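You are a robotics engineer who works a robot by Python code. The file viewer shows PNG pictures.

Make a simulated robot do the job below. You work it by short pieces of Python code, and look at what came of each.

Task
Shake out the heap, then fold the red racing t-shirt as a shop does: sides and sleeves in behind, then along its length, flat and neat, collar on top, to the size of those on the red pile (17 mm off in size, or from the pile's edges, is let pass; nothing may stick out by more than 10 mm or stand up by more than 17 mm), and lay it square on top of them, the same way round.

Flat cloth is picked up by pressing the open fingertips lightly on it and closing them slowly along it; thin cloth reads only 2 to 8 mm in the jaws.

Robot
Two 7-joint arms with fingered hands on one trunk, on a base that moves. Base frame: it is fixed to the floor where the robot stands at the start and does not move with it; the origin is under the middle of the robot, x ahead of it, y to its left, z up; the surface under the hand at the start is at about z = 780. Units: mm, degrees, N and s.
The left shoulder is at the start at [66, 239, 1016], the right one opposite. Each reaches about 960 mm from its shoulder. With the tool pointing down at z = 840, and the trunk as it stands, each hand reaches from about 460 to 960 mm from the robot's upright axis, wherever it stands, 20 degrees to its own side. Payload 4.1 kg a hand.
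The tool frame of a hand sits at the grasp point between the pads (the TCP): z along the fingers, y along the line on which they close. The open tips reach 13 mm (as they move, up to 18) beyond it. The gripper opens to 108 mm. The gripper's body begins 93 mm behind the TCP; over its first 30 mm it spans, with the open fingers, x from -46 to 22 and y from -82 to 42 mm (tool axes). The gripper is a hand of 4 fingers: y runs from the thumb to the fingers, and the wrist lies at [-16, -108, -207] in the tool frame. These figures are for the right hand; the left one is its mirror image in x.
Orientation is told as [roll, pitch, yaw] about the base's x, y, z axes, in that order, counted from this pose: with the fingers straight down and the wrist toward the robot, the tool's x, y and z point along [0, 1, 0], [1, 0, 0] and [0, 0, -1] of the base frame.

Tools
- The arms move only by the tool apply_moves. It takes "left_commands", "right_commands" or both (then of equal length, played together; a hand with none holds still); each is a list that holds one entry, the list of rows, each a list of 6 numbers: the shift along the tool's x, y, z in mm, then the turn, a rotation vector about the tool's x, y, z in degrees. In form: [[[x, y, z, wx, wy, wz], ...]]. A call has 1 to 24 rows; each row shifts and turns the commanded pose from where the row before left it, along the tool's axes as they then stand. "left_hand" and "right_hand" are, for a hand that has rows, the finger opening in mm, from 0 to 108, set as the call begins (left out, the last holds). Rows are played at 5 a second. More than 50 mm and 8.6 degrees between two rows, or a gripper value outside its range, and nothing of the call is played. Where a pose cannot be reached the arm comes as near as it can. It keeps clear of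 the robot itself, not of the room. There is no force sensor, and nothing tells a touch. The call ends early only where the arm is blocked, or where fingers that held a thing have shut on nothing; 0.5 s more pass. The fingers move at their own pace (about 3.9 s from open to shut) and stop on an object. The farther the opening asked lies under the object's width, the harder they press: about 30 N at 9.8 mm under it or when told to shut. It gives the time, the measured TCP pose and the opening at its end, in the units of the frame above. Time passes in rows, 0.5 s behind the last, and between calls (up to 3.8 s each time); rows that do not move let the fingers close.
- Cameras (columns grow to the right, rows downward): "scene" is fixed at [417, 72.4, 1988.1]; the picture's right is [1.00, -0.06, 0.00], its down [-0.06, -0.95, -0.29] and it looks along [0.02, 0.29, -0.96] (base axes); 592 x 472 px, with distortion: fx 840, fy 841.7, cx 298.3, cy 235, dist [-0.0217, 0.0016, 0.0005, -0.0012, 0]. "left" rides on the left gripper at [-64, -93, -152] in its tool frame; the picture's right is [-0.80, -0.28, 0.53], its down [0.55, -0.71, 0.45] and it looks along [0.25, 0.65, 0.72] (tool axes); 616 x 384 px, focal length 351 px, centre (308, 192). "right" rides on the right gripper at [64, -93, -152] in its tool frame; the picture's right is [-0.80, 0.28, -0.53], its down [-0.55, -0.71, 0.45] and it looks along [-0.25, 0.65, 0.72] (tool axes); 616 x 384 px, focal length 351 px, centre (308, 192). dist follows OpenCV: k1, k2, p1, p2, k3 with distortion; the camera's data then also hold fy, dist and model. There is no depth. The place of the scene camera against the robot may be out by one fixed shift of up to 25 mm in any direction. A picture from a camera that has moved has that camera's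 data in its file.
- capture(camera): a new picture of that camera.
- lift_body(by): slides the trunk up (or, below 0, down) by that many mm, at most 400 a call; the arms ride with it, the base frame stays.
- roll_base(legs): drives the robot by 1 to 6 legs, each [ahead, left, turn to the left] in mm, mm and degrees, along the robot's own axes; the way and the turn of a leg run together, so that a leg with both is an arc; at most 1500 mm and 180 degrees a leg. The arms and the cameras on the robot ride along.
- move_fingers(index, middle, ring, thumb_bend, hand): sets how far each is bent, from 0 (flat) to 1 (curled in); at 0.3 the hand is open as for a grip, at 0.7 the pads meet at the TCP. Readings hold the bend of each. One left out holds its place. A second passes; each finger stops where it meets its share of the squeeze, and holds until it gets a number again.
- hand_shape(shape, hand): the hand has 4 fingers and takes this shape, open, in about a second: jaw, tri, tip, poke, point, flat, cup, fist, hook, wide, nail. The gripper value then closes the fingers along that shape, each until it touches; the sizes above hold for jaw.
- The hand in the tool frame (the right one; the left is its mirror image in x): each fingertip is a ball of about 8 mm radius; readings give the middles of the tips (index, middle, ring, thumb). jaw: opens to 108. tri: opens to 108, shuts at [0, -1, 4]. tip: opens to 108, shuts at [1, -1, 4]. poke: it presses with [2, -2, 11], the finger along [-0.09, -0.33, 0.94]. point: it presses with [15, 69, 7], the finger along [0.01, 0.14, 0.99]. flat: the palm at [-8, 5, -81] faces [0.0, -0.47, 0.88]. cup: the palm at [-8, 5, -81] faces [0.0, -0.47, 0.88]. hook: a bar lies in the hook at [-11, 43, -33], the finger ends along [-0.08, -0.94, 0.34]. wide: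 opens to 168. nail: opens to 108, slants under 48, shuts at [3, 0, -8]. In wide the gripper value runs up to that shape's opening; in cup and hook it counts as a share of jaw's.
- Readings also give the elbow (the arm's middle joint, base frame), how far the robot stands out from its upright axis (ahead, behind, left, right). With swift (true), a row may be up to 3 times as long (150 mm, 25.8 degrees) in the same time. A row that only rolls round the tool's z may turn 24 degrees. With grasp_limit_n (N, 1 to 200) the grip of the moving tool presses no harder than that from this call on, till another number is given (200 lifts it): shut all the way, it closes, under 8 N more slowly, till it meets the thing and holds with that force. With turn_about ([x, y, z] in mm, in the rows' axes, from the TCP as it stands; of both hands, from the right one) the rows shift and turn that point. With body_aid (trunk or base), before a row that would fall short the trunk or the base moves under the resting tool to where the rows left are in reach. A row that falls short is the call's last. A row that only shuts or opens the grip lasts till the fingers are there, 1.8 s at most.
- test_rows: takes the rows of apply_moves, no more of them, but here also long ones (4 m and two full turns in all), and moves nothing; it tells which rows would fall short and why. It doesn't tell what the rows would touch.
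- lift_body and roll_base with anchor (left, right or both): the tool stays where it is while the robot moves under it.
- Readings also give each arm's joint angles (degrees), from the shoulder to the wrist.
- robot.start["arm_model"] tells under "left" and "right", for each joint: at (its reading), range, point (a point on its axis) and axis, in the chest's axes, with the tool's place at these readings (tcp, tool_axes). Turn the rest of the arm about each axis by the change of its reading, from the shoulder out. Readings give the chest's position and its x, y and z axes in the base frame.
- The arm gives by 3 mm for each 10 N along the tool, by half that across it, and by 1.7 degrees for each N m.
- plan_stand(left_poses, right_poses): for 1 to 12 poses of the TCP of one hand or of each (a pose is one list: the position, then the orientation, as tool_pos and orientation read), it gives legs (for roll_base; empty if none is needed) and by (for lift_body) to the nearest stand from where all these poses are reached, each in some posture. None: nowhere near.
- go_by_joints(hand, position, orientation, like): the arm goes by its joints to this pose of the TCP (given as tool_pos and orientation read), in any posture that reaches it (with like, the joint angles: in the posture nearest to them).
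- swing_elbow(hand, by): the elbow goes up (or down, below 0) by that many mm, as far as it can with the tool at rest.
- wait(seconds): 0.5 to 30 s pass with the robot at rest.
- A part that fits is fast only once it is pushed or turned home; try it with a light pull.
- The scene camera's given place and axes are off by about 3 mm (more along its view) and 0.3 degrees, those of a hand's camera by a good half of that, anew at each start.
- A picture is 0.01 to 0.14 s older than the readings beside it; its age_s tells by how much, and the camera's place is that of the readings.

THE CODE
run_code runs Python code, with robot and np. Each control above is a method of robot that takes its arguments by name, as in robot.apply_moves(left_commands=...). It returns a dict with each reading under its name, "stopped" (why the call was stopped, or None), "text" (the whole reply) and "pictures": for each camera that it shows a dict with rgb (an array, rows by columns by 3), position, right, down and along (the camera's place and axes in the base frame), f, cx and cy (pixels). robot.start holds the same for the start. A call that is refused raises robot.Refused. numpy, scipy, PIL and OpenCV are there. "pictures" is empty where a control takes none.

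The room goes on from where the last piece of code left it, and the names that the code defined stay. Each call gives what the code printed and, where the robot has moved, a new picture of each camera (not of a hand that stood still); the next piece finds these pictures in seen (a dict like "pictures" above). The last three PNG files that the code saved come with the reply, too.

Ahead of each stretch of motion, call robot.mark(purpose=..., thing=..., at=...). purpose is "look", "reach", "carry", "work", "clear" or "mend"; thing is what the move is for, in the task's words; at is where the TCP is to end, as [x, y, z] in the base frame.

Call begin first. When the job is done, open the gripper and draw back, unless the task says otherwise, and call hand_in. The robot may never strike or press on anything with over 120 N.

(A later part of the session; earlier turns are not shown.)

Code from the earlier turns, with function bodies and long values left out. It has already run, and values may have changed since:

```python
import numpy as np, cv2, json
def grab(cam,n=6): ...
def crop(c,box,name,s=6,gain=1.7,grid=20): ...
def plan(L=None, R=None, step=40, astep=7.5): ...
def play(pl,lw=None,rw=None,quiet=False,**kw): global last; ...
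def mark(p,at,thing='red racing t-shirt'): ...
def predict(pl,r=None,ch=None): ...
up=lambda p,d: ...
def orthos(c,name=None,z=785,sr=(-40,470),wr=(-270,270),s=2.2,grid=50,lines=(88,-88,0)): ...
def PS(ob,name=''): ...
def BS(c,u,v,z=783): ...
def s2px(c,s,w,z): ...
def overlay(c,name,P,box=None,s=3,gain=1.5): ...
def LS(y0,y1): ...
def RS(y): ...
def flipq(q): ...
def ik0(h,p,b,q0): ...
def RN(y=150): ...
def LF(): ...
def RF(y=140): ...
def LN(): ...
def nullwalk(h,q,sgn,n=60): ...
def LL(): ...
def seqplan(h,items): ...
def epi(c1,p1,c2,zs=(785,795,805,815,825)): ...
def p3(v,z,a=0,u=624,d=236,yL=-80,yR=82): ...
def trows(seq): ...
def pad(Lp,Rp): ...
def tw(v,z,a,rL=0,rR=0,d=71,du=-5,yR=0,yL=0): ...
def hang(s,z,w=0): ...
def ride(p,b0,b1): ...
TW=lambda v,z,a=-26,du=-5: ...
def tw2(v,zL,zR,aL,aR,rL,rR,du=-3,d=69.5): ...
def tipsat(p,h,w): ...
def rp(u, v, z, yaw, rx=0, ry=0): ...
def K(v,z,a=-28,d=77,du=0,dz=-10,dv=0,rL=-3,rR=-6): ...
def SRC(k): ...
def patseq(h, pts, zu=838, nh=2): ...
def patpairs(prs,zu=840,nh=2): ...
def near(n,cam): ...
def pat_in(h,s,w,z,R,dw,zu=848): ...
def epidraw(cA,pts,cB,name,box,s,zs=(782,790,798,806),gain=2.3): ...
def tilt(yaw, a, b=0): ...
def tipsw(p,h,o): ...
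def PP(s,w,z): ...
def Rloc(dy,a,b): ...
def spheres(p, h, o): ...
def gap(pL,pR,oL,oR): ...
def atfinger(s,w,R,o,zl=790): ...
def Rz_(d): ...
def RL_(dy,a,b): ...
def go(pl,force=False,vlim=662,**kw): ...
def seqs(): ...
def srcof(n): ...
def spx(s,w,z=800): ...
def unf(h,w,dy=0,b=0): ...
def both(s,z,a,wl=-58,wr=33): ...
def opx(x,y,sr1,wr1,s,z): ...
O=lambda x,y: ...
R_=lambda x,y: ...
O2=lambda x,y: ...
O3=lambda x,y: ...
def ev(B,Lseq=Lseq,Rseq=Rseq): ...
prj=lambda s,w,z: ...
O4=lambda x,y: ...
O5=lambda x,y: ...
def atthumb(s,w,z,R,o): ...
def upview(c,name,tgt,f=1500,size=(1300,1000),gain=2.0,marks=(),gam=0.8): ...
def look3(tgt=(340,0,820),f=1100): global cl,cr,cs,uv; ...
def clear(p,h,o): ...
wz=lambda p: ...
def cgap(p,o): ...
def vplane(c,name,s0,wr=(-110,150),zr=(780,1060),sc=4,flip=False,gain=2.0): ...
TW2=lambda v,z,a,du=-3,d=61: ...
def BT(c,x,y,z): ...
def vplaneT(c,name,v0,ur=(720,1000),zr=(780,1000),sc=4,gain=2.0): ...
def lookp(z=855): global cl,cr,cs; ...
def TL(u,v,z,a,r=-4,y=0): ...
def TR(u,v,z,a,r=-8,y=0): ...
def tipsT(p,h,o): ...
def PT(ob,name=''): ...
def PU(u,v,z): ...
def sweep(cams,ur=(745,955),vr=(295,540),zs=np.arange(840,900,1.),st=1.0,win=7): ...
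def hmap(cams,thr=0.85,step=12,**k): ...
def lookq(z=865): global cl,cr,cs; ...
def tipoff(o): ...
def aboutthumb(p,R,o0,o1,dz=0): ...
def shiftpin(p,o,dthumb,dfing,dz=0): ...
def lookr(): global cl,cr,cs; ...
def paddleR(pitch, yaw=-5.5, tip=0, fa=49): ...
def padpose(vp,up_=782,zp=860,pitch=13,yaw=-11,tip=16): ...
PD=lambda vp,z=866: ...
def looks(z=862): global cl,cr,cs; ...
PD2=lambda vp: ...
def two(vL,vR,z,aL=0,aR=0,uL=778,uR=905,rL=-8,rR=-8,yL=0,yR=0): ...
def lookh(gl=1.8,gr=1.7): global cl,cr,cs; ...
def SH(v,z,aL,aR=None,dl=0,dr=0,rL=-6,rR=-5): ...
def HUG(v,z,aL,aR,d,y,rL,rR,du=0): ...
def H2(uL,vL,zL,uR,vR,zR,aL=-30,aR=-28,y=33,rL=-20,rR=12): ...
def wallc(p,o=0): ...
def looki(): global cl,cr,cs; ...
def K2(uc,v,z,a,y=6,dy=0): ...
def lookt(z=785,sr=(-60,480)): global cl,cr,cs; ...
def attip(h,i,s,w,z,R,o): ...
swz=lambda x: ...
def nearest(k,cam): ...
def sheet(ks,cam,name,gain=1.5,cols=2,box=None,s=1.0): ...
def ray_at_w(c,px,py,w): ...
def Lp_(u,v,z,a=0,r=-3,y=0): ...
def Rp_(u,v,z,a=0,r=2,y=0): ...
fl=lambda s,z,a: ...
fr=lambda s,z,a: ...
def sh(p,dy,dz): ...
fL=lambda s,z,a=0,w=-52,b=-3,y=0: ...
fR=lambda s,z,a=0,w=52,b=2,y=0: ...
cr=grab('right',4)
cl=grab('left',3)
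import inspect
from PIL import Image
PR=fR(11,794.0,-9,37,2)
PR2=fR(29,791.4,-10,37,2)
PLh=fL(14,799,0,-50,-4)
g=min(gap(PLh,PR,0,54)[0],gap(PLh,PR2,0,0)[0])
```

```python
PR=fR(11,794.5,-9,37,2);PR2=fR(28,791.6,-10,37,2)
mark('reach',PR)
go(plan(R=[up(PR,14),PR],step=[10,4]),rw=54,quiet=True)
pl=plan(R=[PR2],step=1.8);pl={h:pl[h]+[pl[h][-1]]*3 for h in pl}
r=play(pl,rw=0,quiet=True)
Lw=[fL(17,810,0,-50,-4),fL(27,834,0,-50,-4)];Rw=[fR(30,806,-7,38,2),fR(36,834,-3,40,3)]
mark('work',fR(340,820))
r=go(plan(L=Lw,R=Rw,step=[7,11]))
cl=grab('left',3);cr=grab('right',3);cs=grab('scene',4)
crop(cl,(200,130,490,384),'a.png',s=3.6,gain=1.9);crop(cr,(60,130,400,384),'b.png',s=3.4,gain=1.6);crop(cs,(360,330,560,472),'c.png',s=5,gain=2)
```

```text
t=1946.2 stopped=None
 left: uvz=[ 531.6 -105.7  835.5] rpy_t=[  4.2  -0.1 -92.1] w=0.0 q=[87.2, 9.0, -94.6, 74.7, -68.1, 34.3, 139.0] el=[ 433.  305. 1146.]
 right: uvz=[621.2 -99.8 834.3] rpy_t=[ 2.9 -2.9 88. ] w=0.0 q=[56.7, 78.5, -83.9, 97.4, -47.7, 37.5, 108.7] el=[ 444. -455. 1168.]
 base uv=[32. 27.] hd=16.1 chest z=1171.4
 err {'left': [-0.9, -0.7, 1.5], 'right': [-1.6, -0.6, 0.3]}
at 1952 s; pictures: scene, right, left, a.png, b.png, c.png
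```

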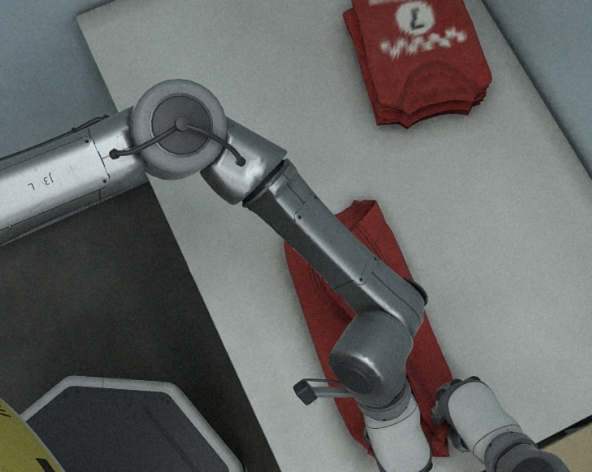

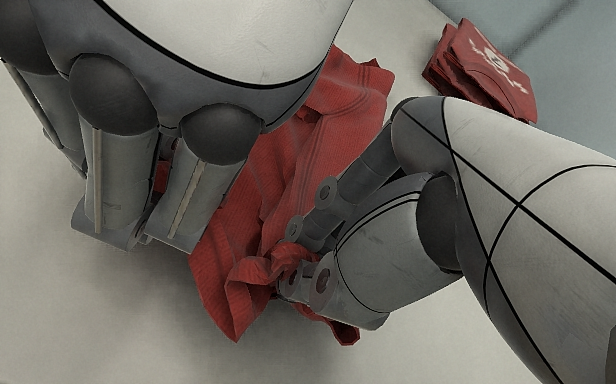

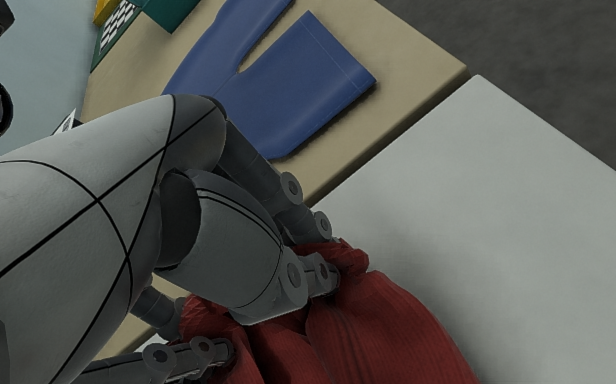

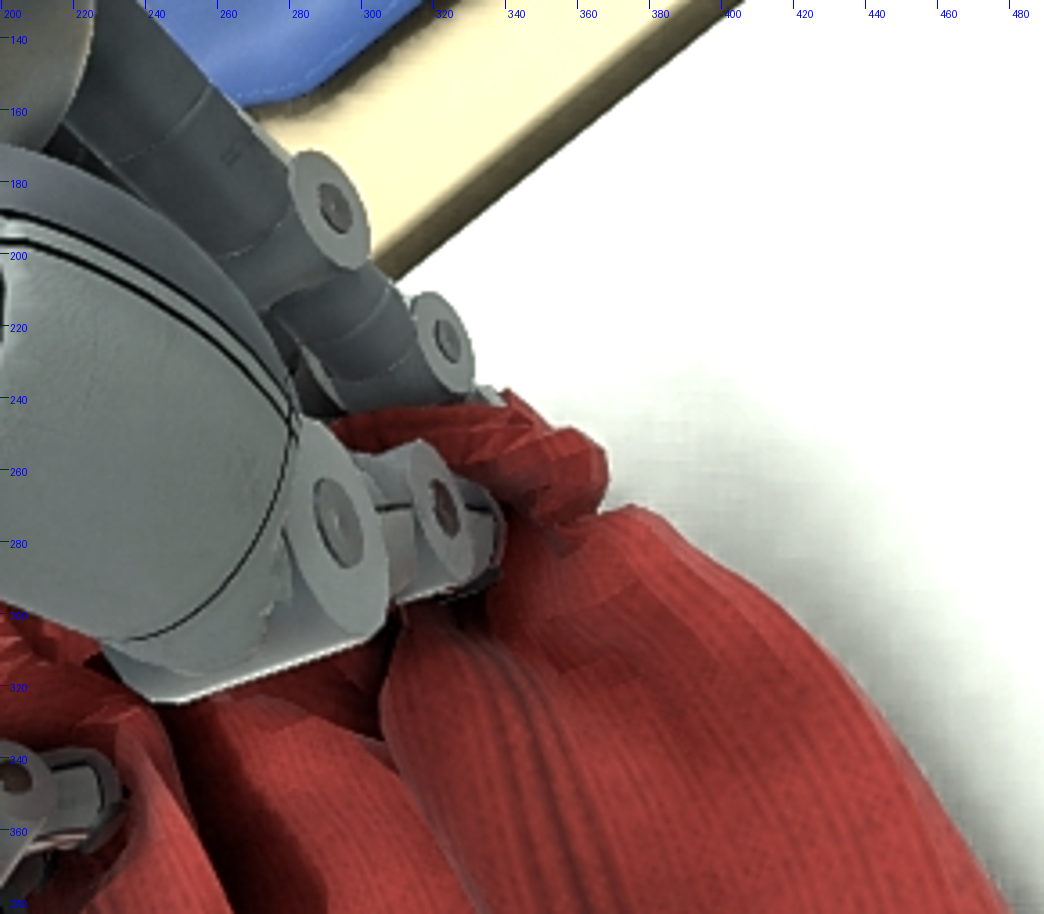

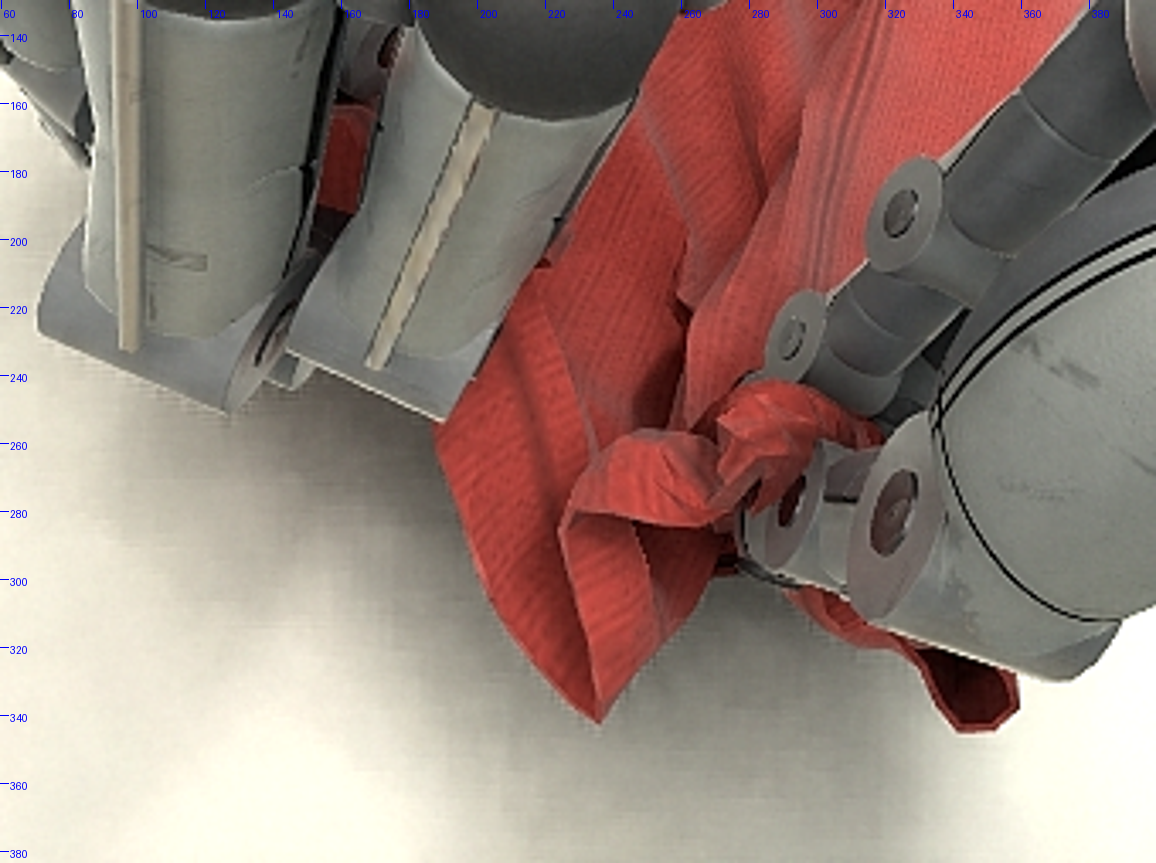

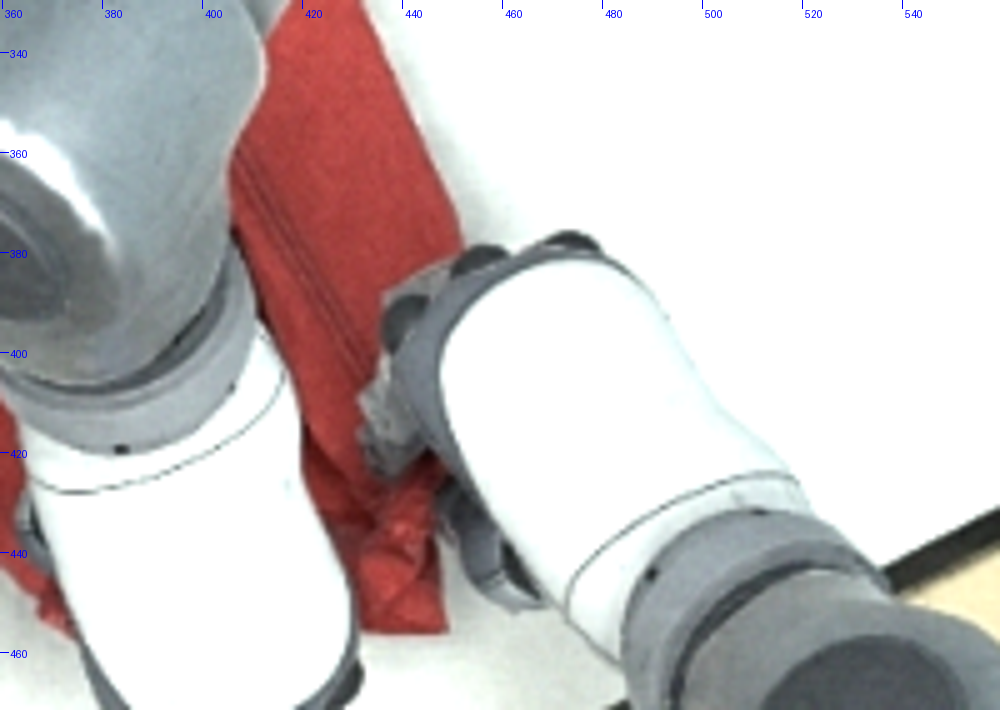

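```python
Lw=[fL(42,866,0,-51,-4),fL(64,890,1,-51,-4)];Rw=[fR(48,866,-2,42,3),fR(68,890,-1,44,3)]
pl=plan(L=Lw,R=Rw,step=[16,18])
r=go(pl)
cr1=cr
cl=grab('left',3);cr=grab('right',3);cs=grab('scene',4)
crop(cl,(100,130,490,384),'a.png',s=3,gain=1.9);crop(cr,(60,100,420,384),'b.png',s=3.4,gain=1.6);crop(cs,(300,250,560,472),'c.png',s=4,gain=2)
```

```text
t=1958.9 stopped=None
 left: uvz=[531.5 -69.  891.8] rpy_t=[  4.1  -0.8 -92.1] w=0.0 q=[90.3, 16.8, -91.9, 82.2, -66.1, 36.7, 139.6] el=[ 429.  347. 1183.]
 right: uvz=[626.3 -67.6 891.1] rpy_t=[ 2.8 -0.9 88. ] w=0.0 q=[66.7, 78.0, -85.8, 99.4, -52.4, 41.0, 120.6] el=[ 460. -438. 1199.]
 base uv=[32. 27.] hd=16.1 chest z=1171.4
 err {'left': [-1.3, -1.0, 1.8], 'right': [-1.6, -0.3, 1.1]}
at 1960 s; pictures: scene, right, left, a.png, b.png, c.png
```

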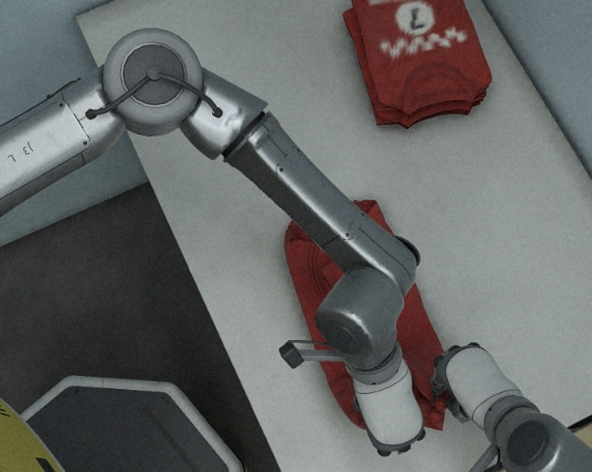

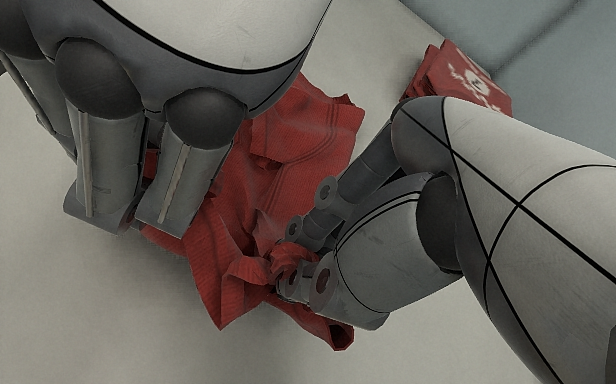

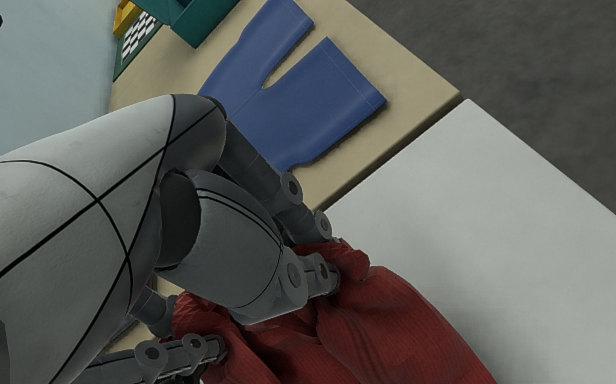

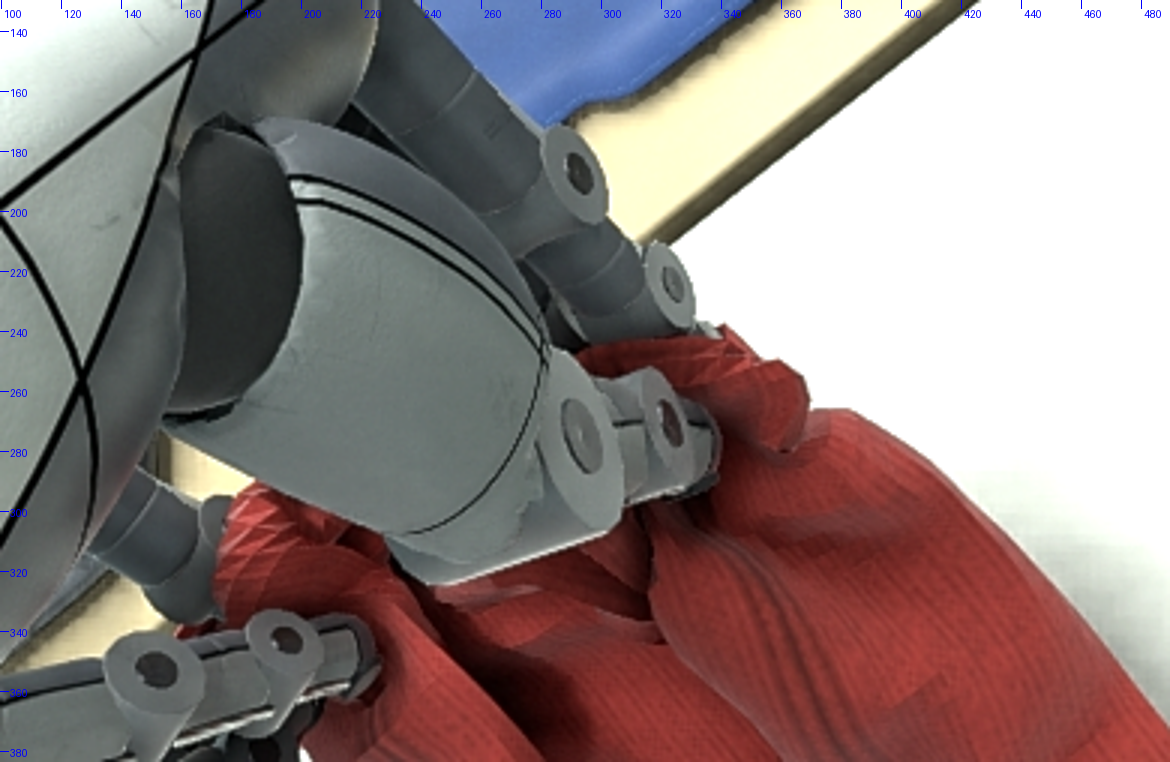

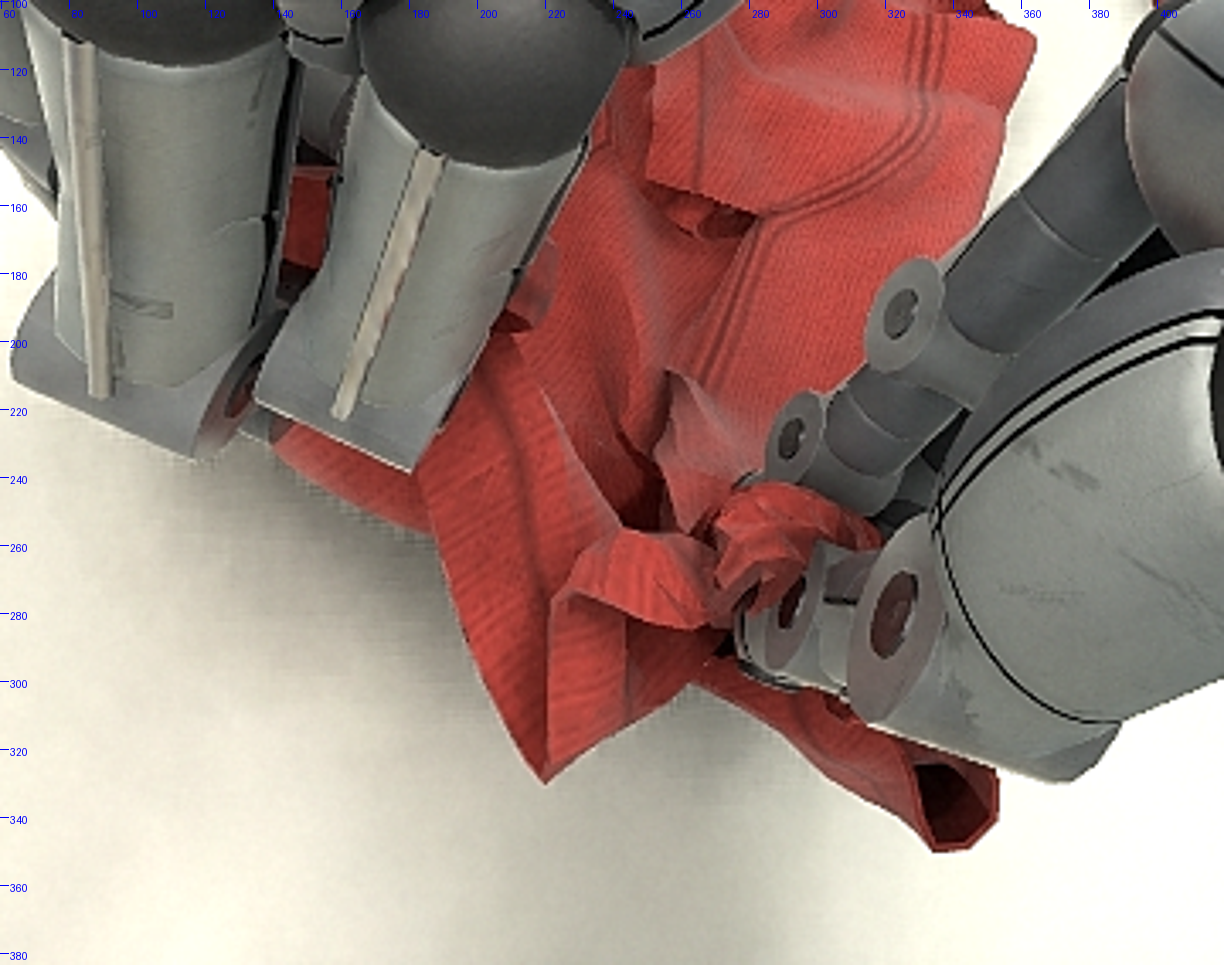

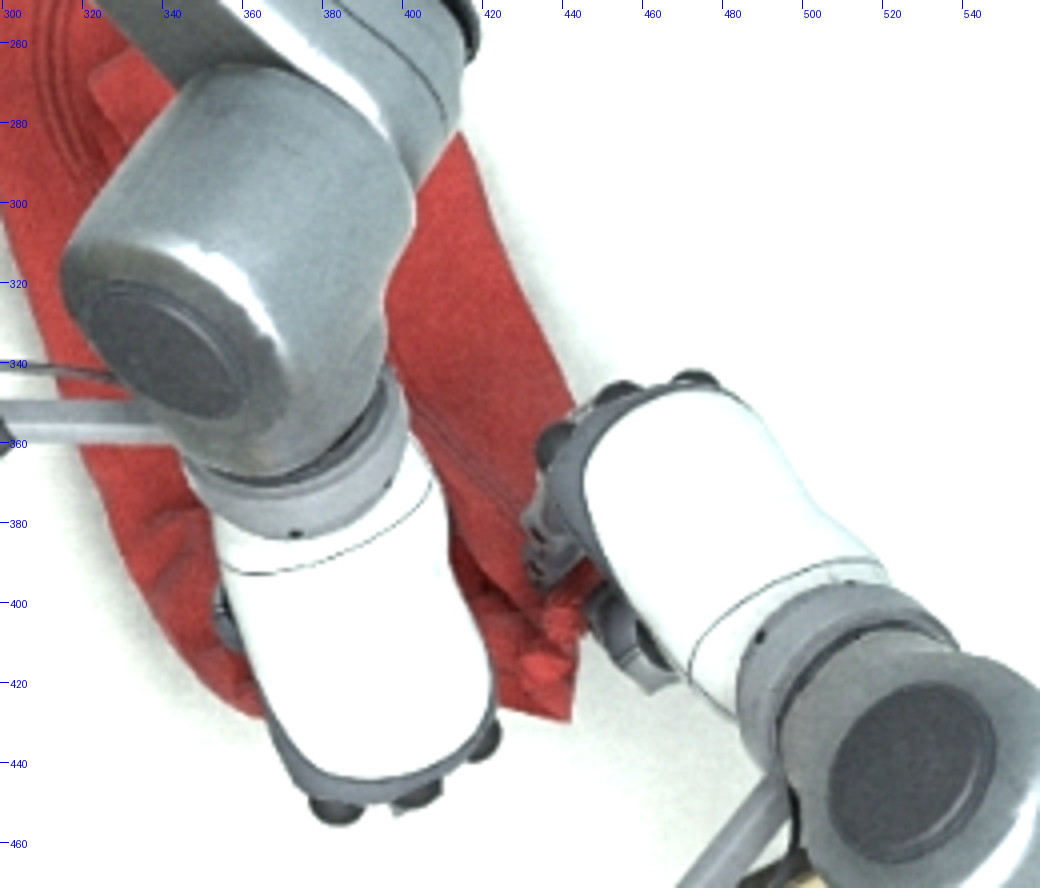

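```python
S=[(108,912,3),(150,923,6),(195,924,9),(238,911,12),(273,888,15),(297,862,17),(308,846,19)]
Lw=[];Rw=[]
for s,z,l in S:
    f=(s-64)/245
    Lw.append(fL(s,z,l,-51-1*f,-4));Rw.append(fR(s+4+2*f,z,l-2*(1-f),44+2*f,3))
pl=plan(L=Lw,R=Rw,step=[20,22,22,22,20,15,9]);predict(pl)
print(min(gap(a,b,0,0)[0] for a,b in zip(pl['left'],pl['right'])))
mark('work',fR(340,820,24,46))
r=go(pl)
cl=grab('left');cr=grab('right');cs=grab('scene',4)
orthos(cs,'a.png',z=795,sr=(120,440),wr=(-130,130),s=3.4,grid=25,lines=(88,-82))
```

```text
left q [ 58.  45. -74.  86. -49.  49.  93.] elbow [ 288.  547. 1055.] vmax 547.0 zmin 1055.0 err 0.0
right q [  87.   34. -100.   69.  -66.   51.  152.] elbow [ 567. -153. 1192.] vmax -153.0 zmin 1192.0 err 0.0
33
t=1964.8 stopped=None
 left: uvz=[538.8 175.4 847.4] rpy_t=[  4.4 -19.2 -92.8] w=0.0 q=[58.5, 45.4, -74.5, 87.5, -48.9, 48.2, 93.7] el=[ 287.  552. 1057.]
 right: uvz=[637.4 178.5 846.8] rpy_t=[ 2.9 18.8 88.1] w=0.0 q=[88.5, 35.0, -101.1, 71.8, -65.2, 49.2, 153.2] el=[ 565. -156. 1201.]
 base uv=[32. 27.] hd=16.1 chest z=1169.7
 err {'left': [-1.5, -0.4, 1.4], 'right': [-1.1, 0.1, 0.8]}
at 1968 s; pictures: scene, right, left, a.png
```

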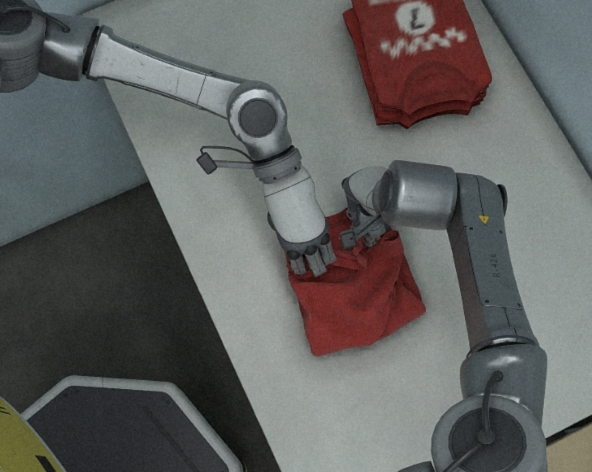

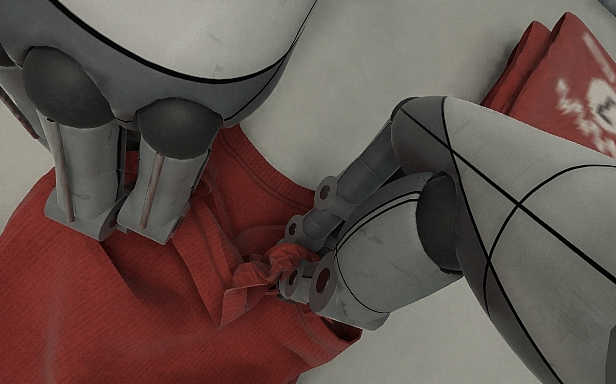

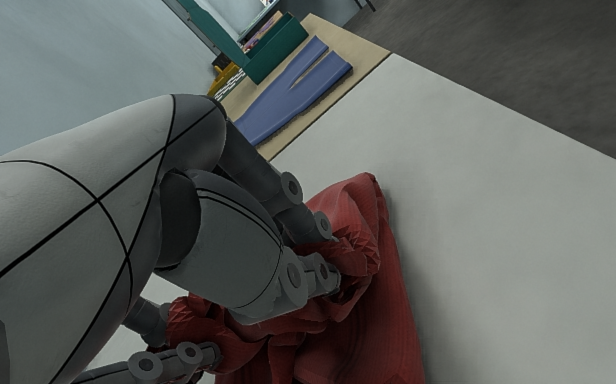

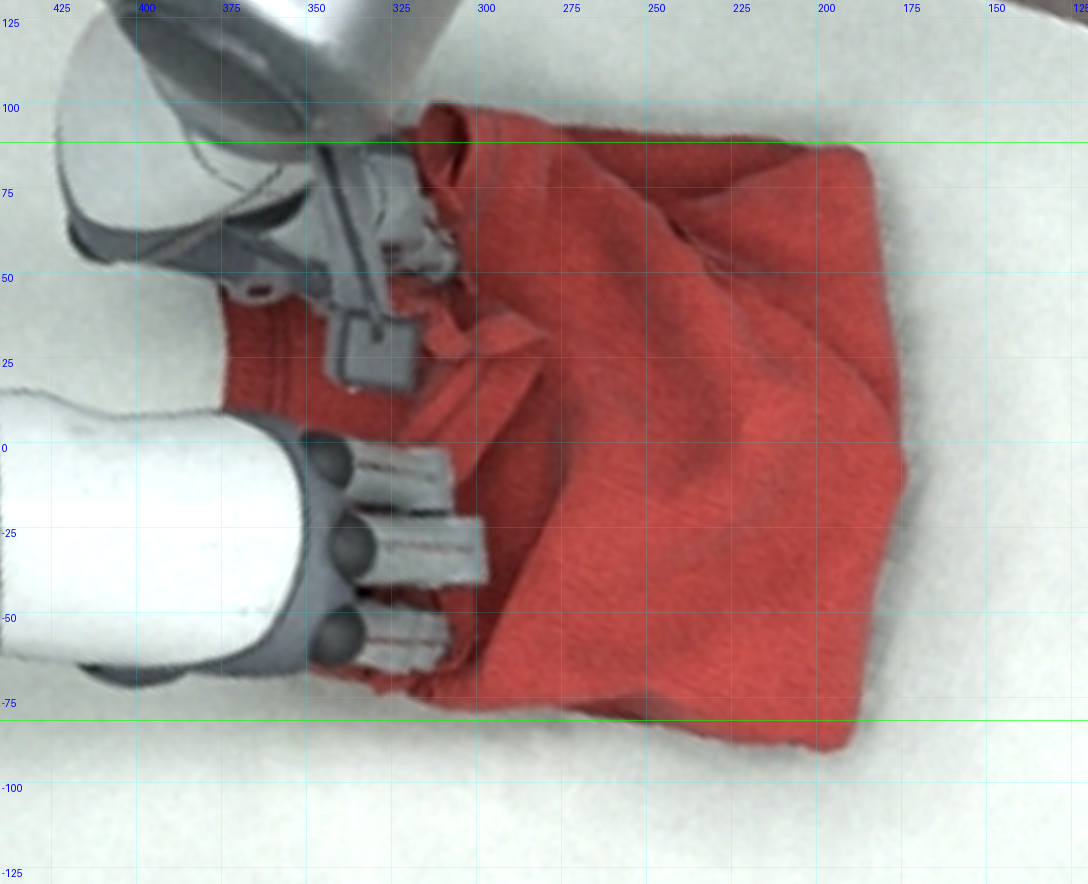

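```python
Lw=[fL(310,832,22,-52,-4),fL(311,822,26,-52,-4)];Rw=[fR(316,832,22,46,3),fR(318,822,25,46,3)]
pl=plan(L=Lw,R=Rw,step=7);predict(pl);print(min(gap(a,b,0,0)[0] for a,b in zip(pl['left'],pl['right'])))
r=go(pl)
cl=grab('left',2);cr=grab('right',2);cs=grab('scene',4)
orthos(cs,'a.png',z=800,sr=(140,440),wr=(-130,130),s=3.4,grid=25,lines=(88,-82))
crop(cl,(150,130,490,384),'b.png',s=3,gain=1.9);crop(cr,(0,100,420,384),'c.png',s=3,gain=1.7)
```

```text
left q [ 52.  43. -71.  82. -43.  52.  84.] elbow [ 272.  543. 1015.] vmax 549.0 zmin 1015.0 err 0.0
right q [  88.   29. -104.   64.  -65.   54.  152.] elbow [ 564. -118. 1184.] vmax -118.0 zmin 1184.0 err 0.0
36
t=1969.5 stopped=None
 left: uvz=[539.7 178.6 823. ] rpy_t=[  4.3 -25.9 -92.9] w=0.0 q=[52.0, 43.1, -70.9, 82.8, -43.8, 51.2, 84.5] el=[ 270.  546. 1017.]
 right: uvz=[638.  182.2 822.6] rpy_t=[ 2.8 25.1 88.4] w=0.0 q=[88.8, 29.4, -103.8, 65.5, -65.4, 53.3, 153.5] el=[ 562. -120. 1190.]
 base uv=[32. 27.] hd=16.1 chest z=1169.7
 err {'left': [-0.7, -0.2, 1.0], 'right': [-0.6, -0.3, 0.6]}
at 1970 s; pictures: scene, right, left, a.png, b.png, c.png
```

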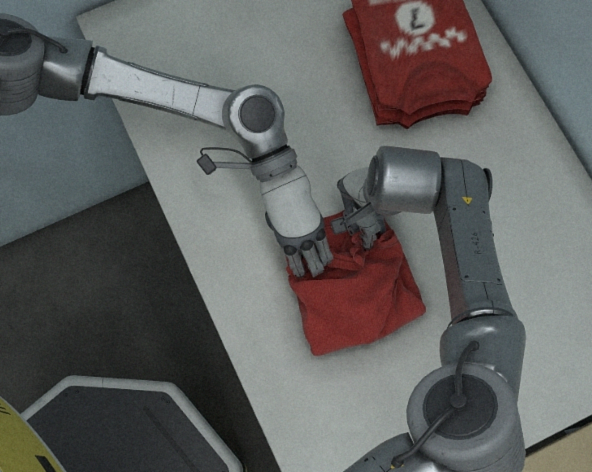

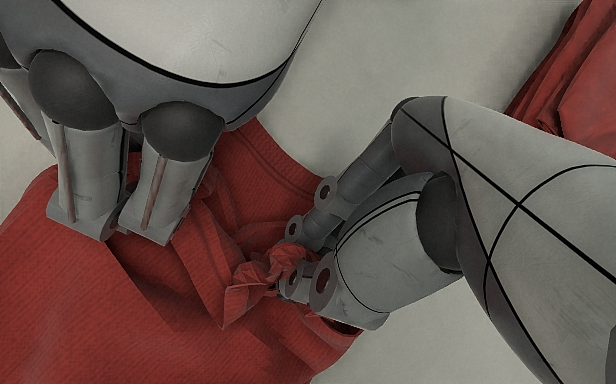

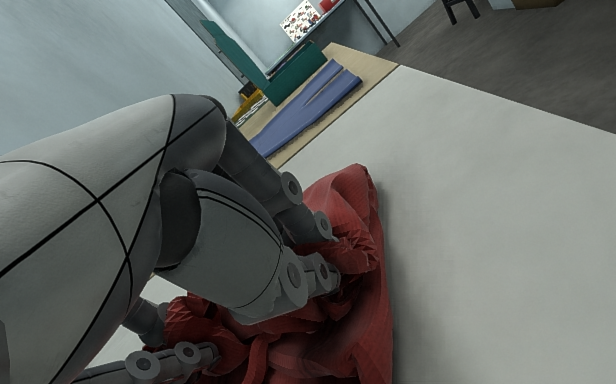

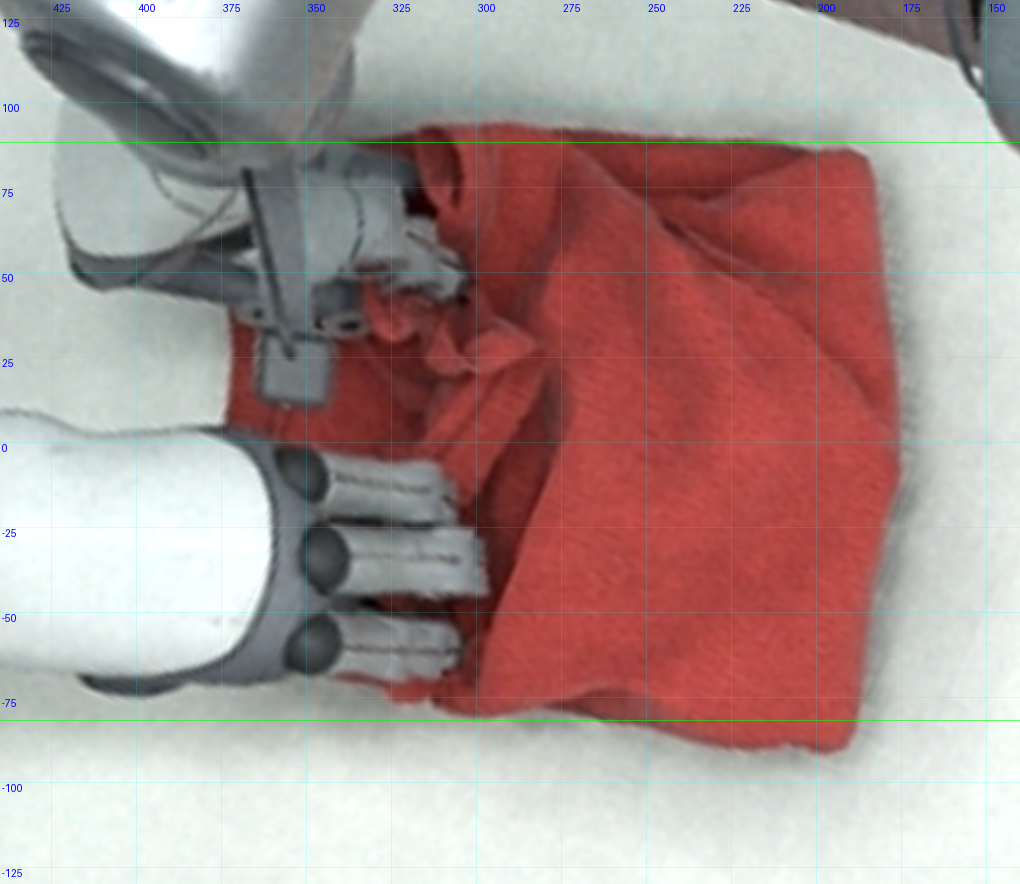

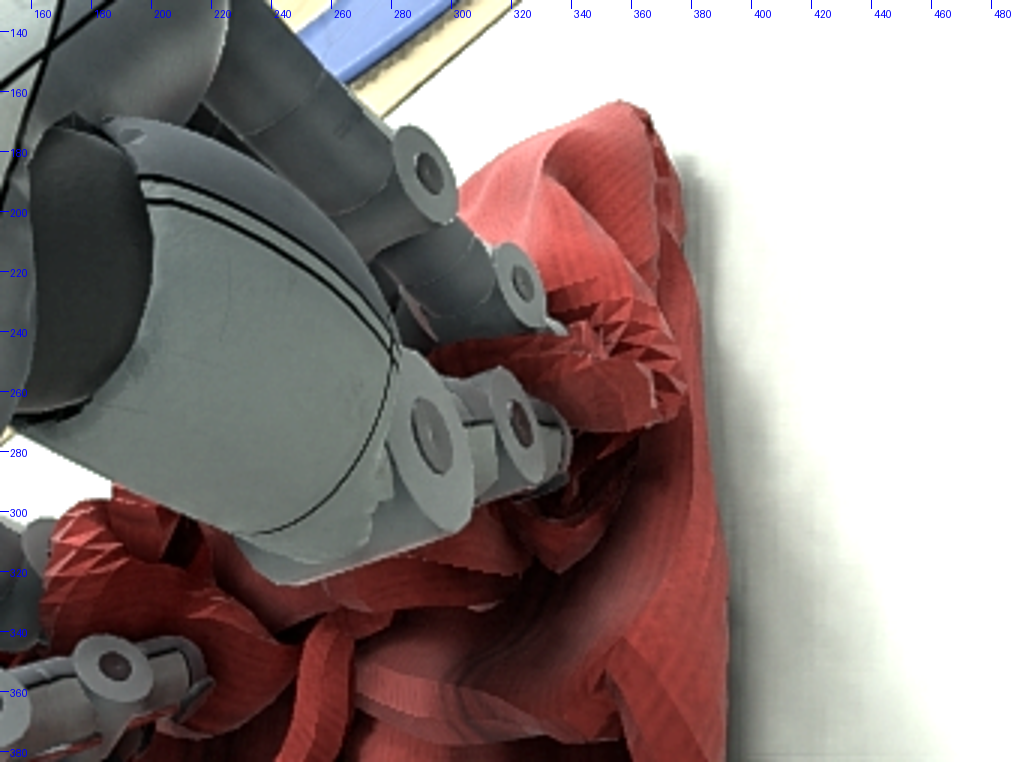

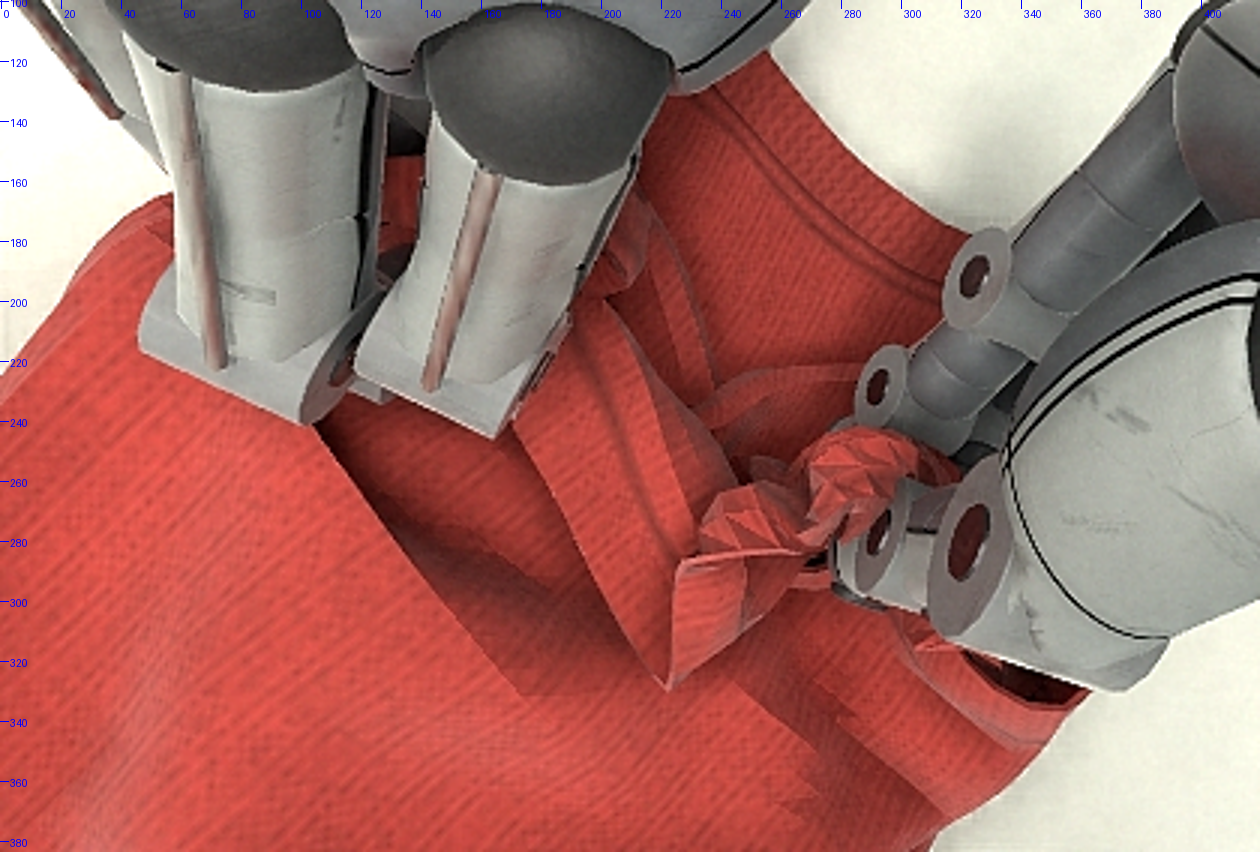

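```python
s0,s1=317,323
go(plan(L=[fL(s0,820,26,-52,-4)],R=[fR(s1,820,24,45,3)],step=4),quiet=True)
Lw=[fL(s0+d,z,l,-52,-4) for d,z,l in [(3,820,23),(6,820,18),(9,820,12),(13,820,6),(20,820,1),(28,819,-3),(37,818,-6),(46,817,-8),(55,816,-10),(61,816,-10),(66,824,-10),(66,840,-9),(58,858,-6)]]
Rw=[fR(s1+d,z,l,w,3) for d,z,l,w in [(3,820,21,45),(6,820,16,45),(9,820,11,44),(13,820,5,43),(20,819,0,42),(28,818,-4,41),(37,817,-7,41),(46,816,-9,41),(54,815,-10,41),(60,815,-10,42),(64,823,-10,43),(63,840,-9,44),(55,858,-6,46)]]
pl={'left':Lw,'right':Rw};predict(pl);print(min(gap(a,b,30,30)[0] for a,b in zip(Lw,Rw)))
print(tipsT(Rw[-3],'right',30) if 'tipsT' in globals() else '')
mark('clear',Rw[-1])
r=go(pl,lw=30,rw=30)
cl=grab('left',2);cr=grab('right',2);cs=grab('scene',4)
orthos(cs,'a.png',z=800,sr=(140,440),wr=(-130,130),s=3.4,grid=25,lines=(88,-82))
```

```text
left q [ 75.  50. -87.  90. -64.  51. 112.] elbow [ 317.  554. 1158.] vmax 554.0 zmin 1025.0 err 0.0
right q [ 76.  37. -88.  74. -61.  33. 141.] elbow [ 564. -194. 1133.] vmax -128.0 zmin 1086.0 err 0.0
32
[[630.0, 275.0, 823.0], [649.0, 275.0, 823.0], [667.0, 273.0, 826.0], [638.0, 229.0, 816.0]]
t=1973.7 stopped=None
 left: uvz=[541.4 241.7 859.7] rpy_t=[  3.9   6.  -91.9] w=31.7 q=[75.4, 49.8, -86.6, 90.9, -65.2, 51.4, 113.3] el=[ 314.  555. 1160.]
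 right: uvz=[639.8 241.4 858.6] rpy_t=[ 2.6 -5.8 87.7] w=29.5 q=[77.3, 38.0, -89.2, 75.2, -61.2, 32.1, 141.8] el=[ 562. -197. 1142.]
 base uv=[32. 27.] hd=16.1 chest z=1171.1
 err {'left': [-1.3, -1.1, 1.7], 'right': [-0.9, -1.0, 0.6]}
at 1974 s; pictures: scene, right, left, a.png
```

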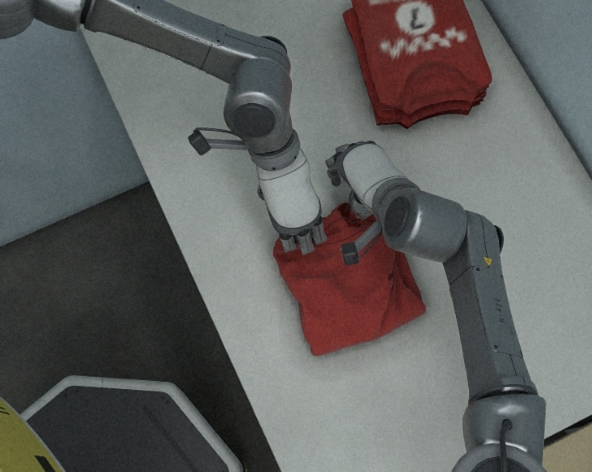

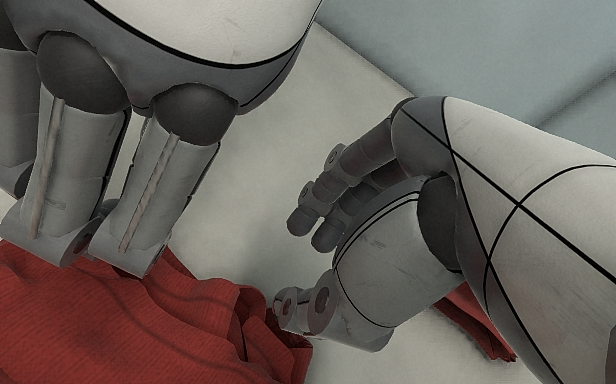

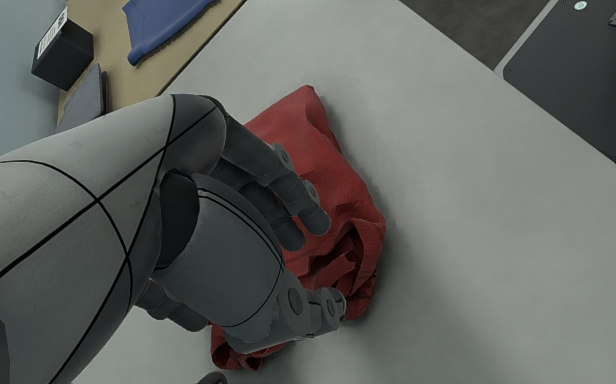

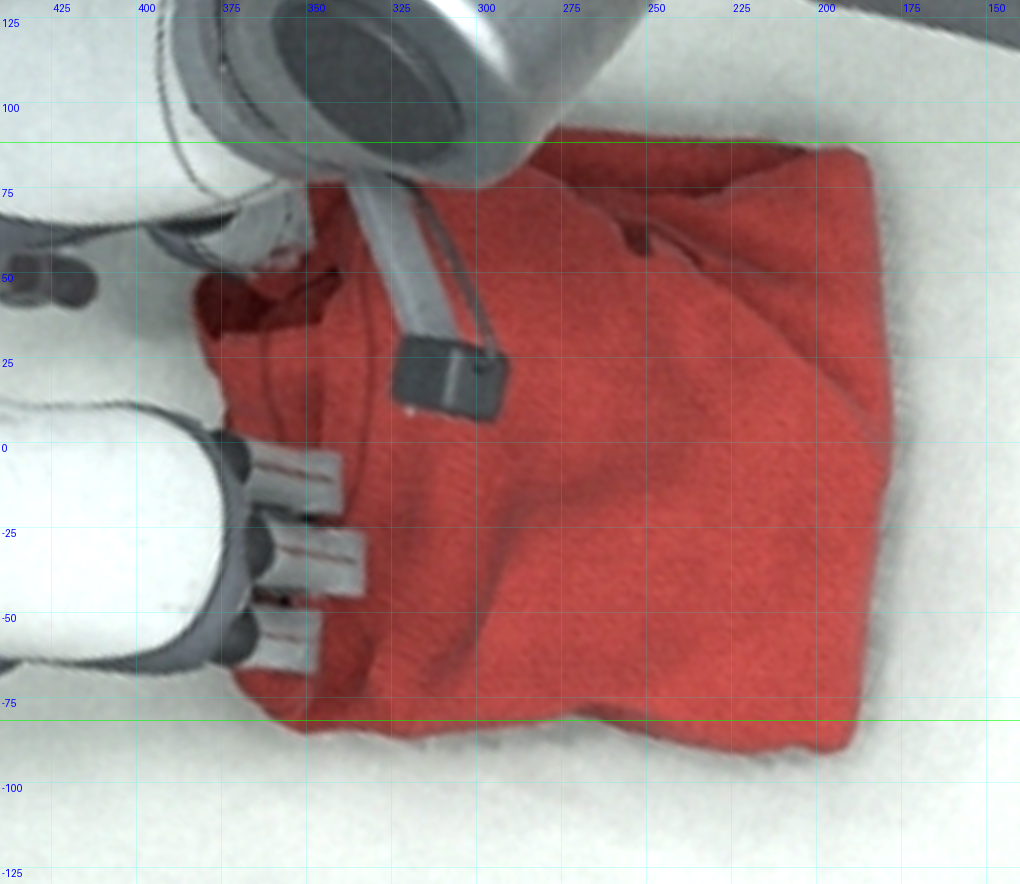

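```python
crop(cl,(190,70,420,384),'a.png',s=3.6,gain=2.2);crop(cr,(0,220,360,384),'b.png',s=3.8,gain=2.0);crop(cs,(260,190,440,370),'c.png',s=6,gain=2)
```

```text
at 1974 s; pictures: a.png, b.png, c.png
```

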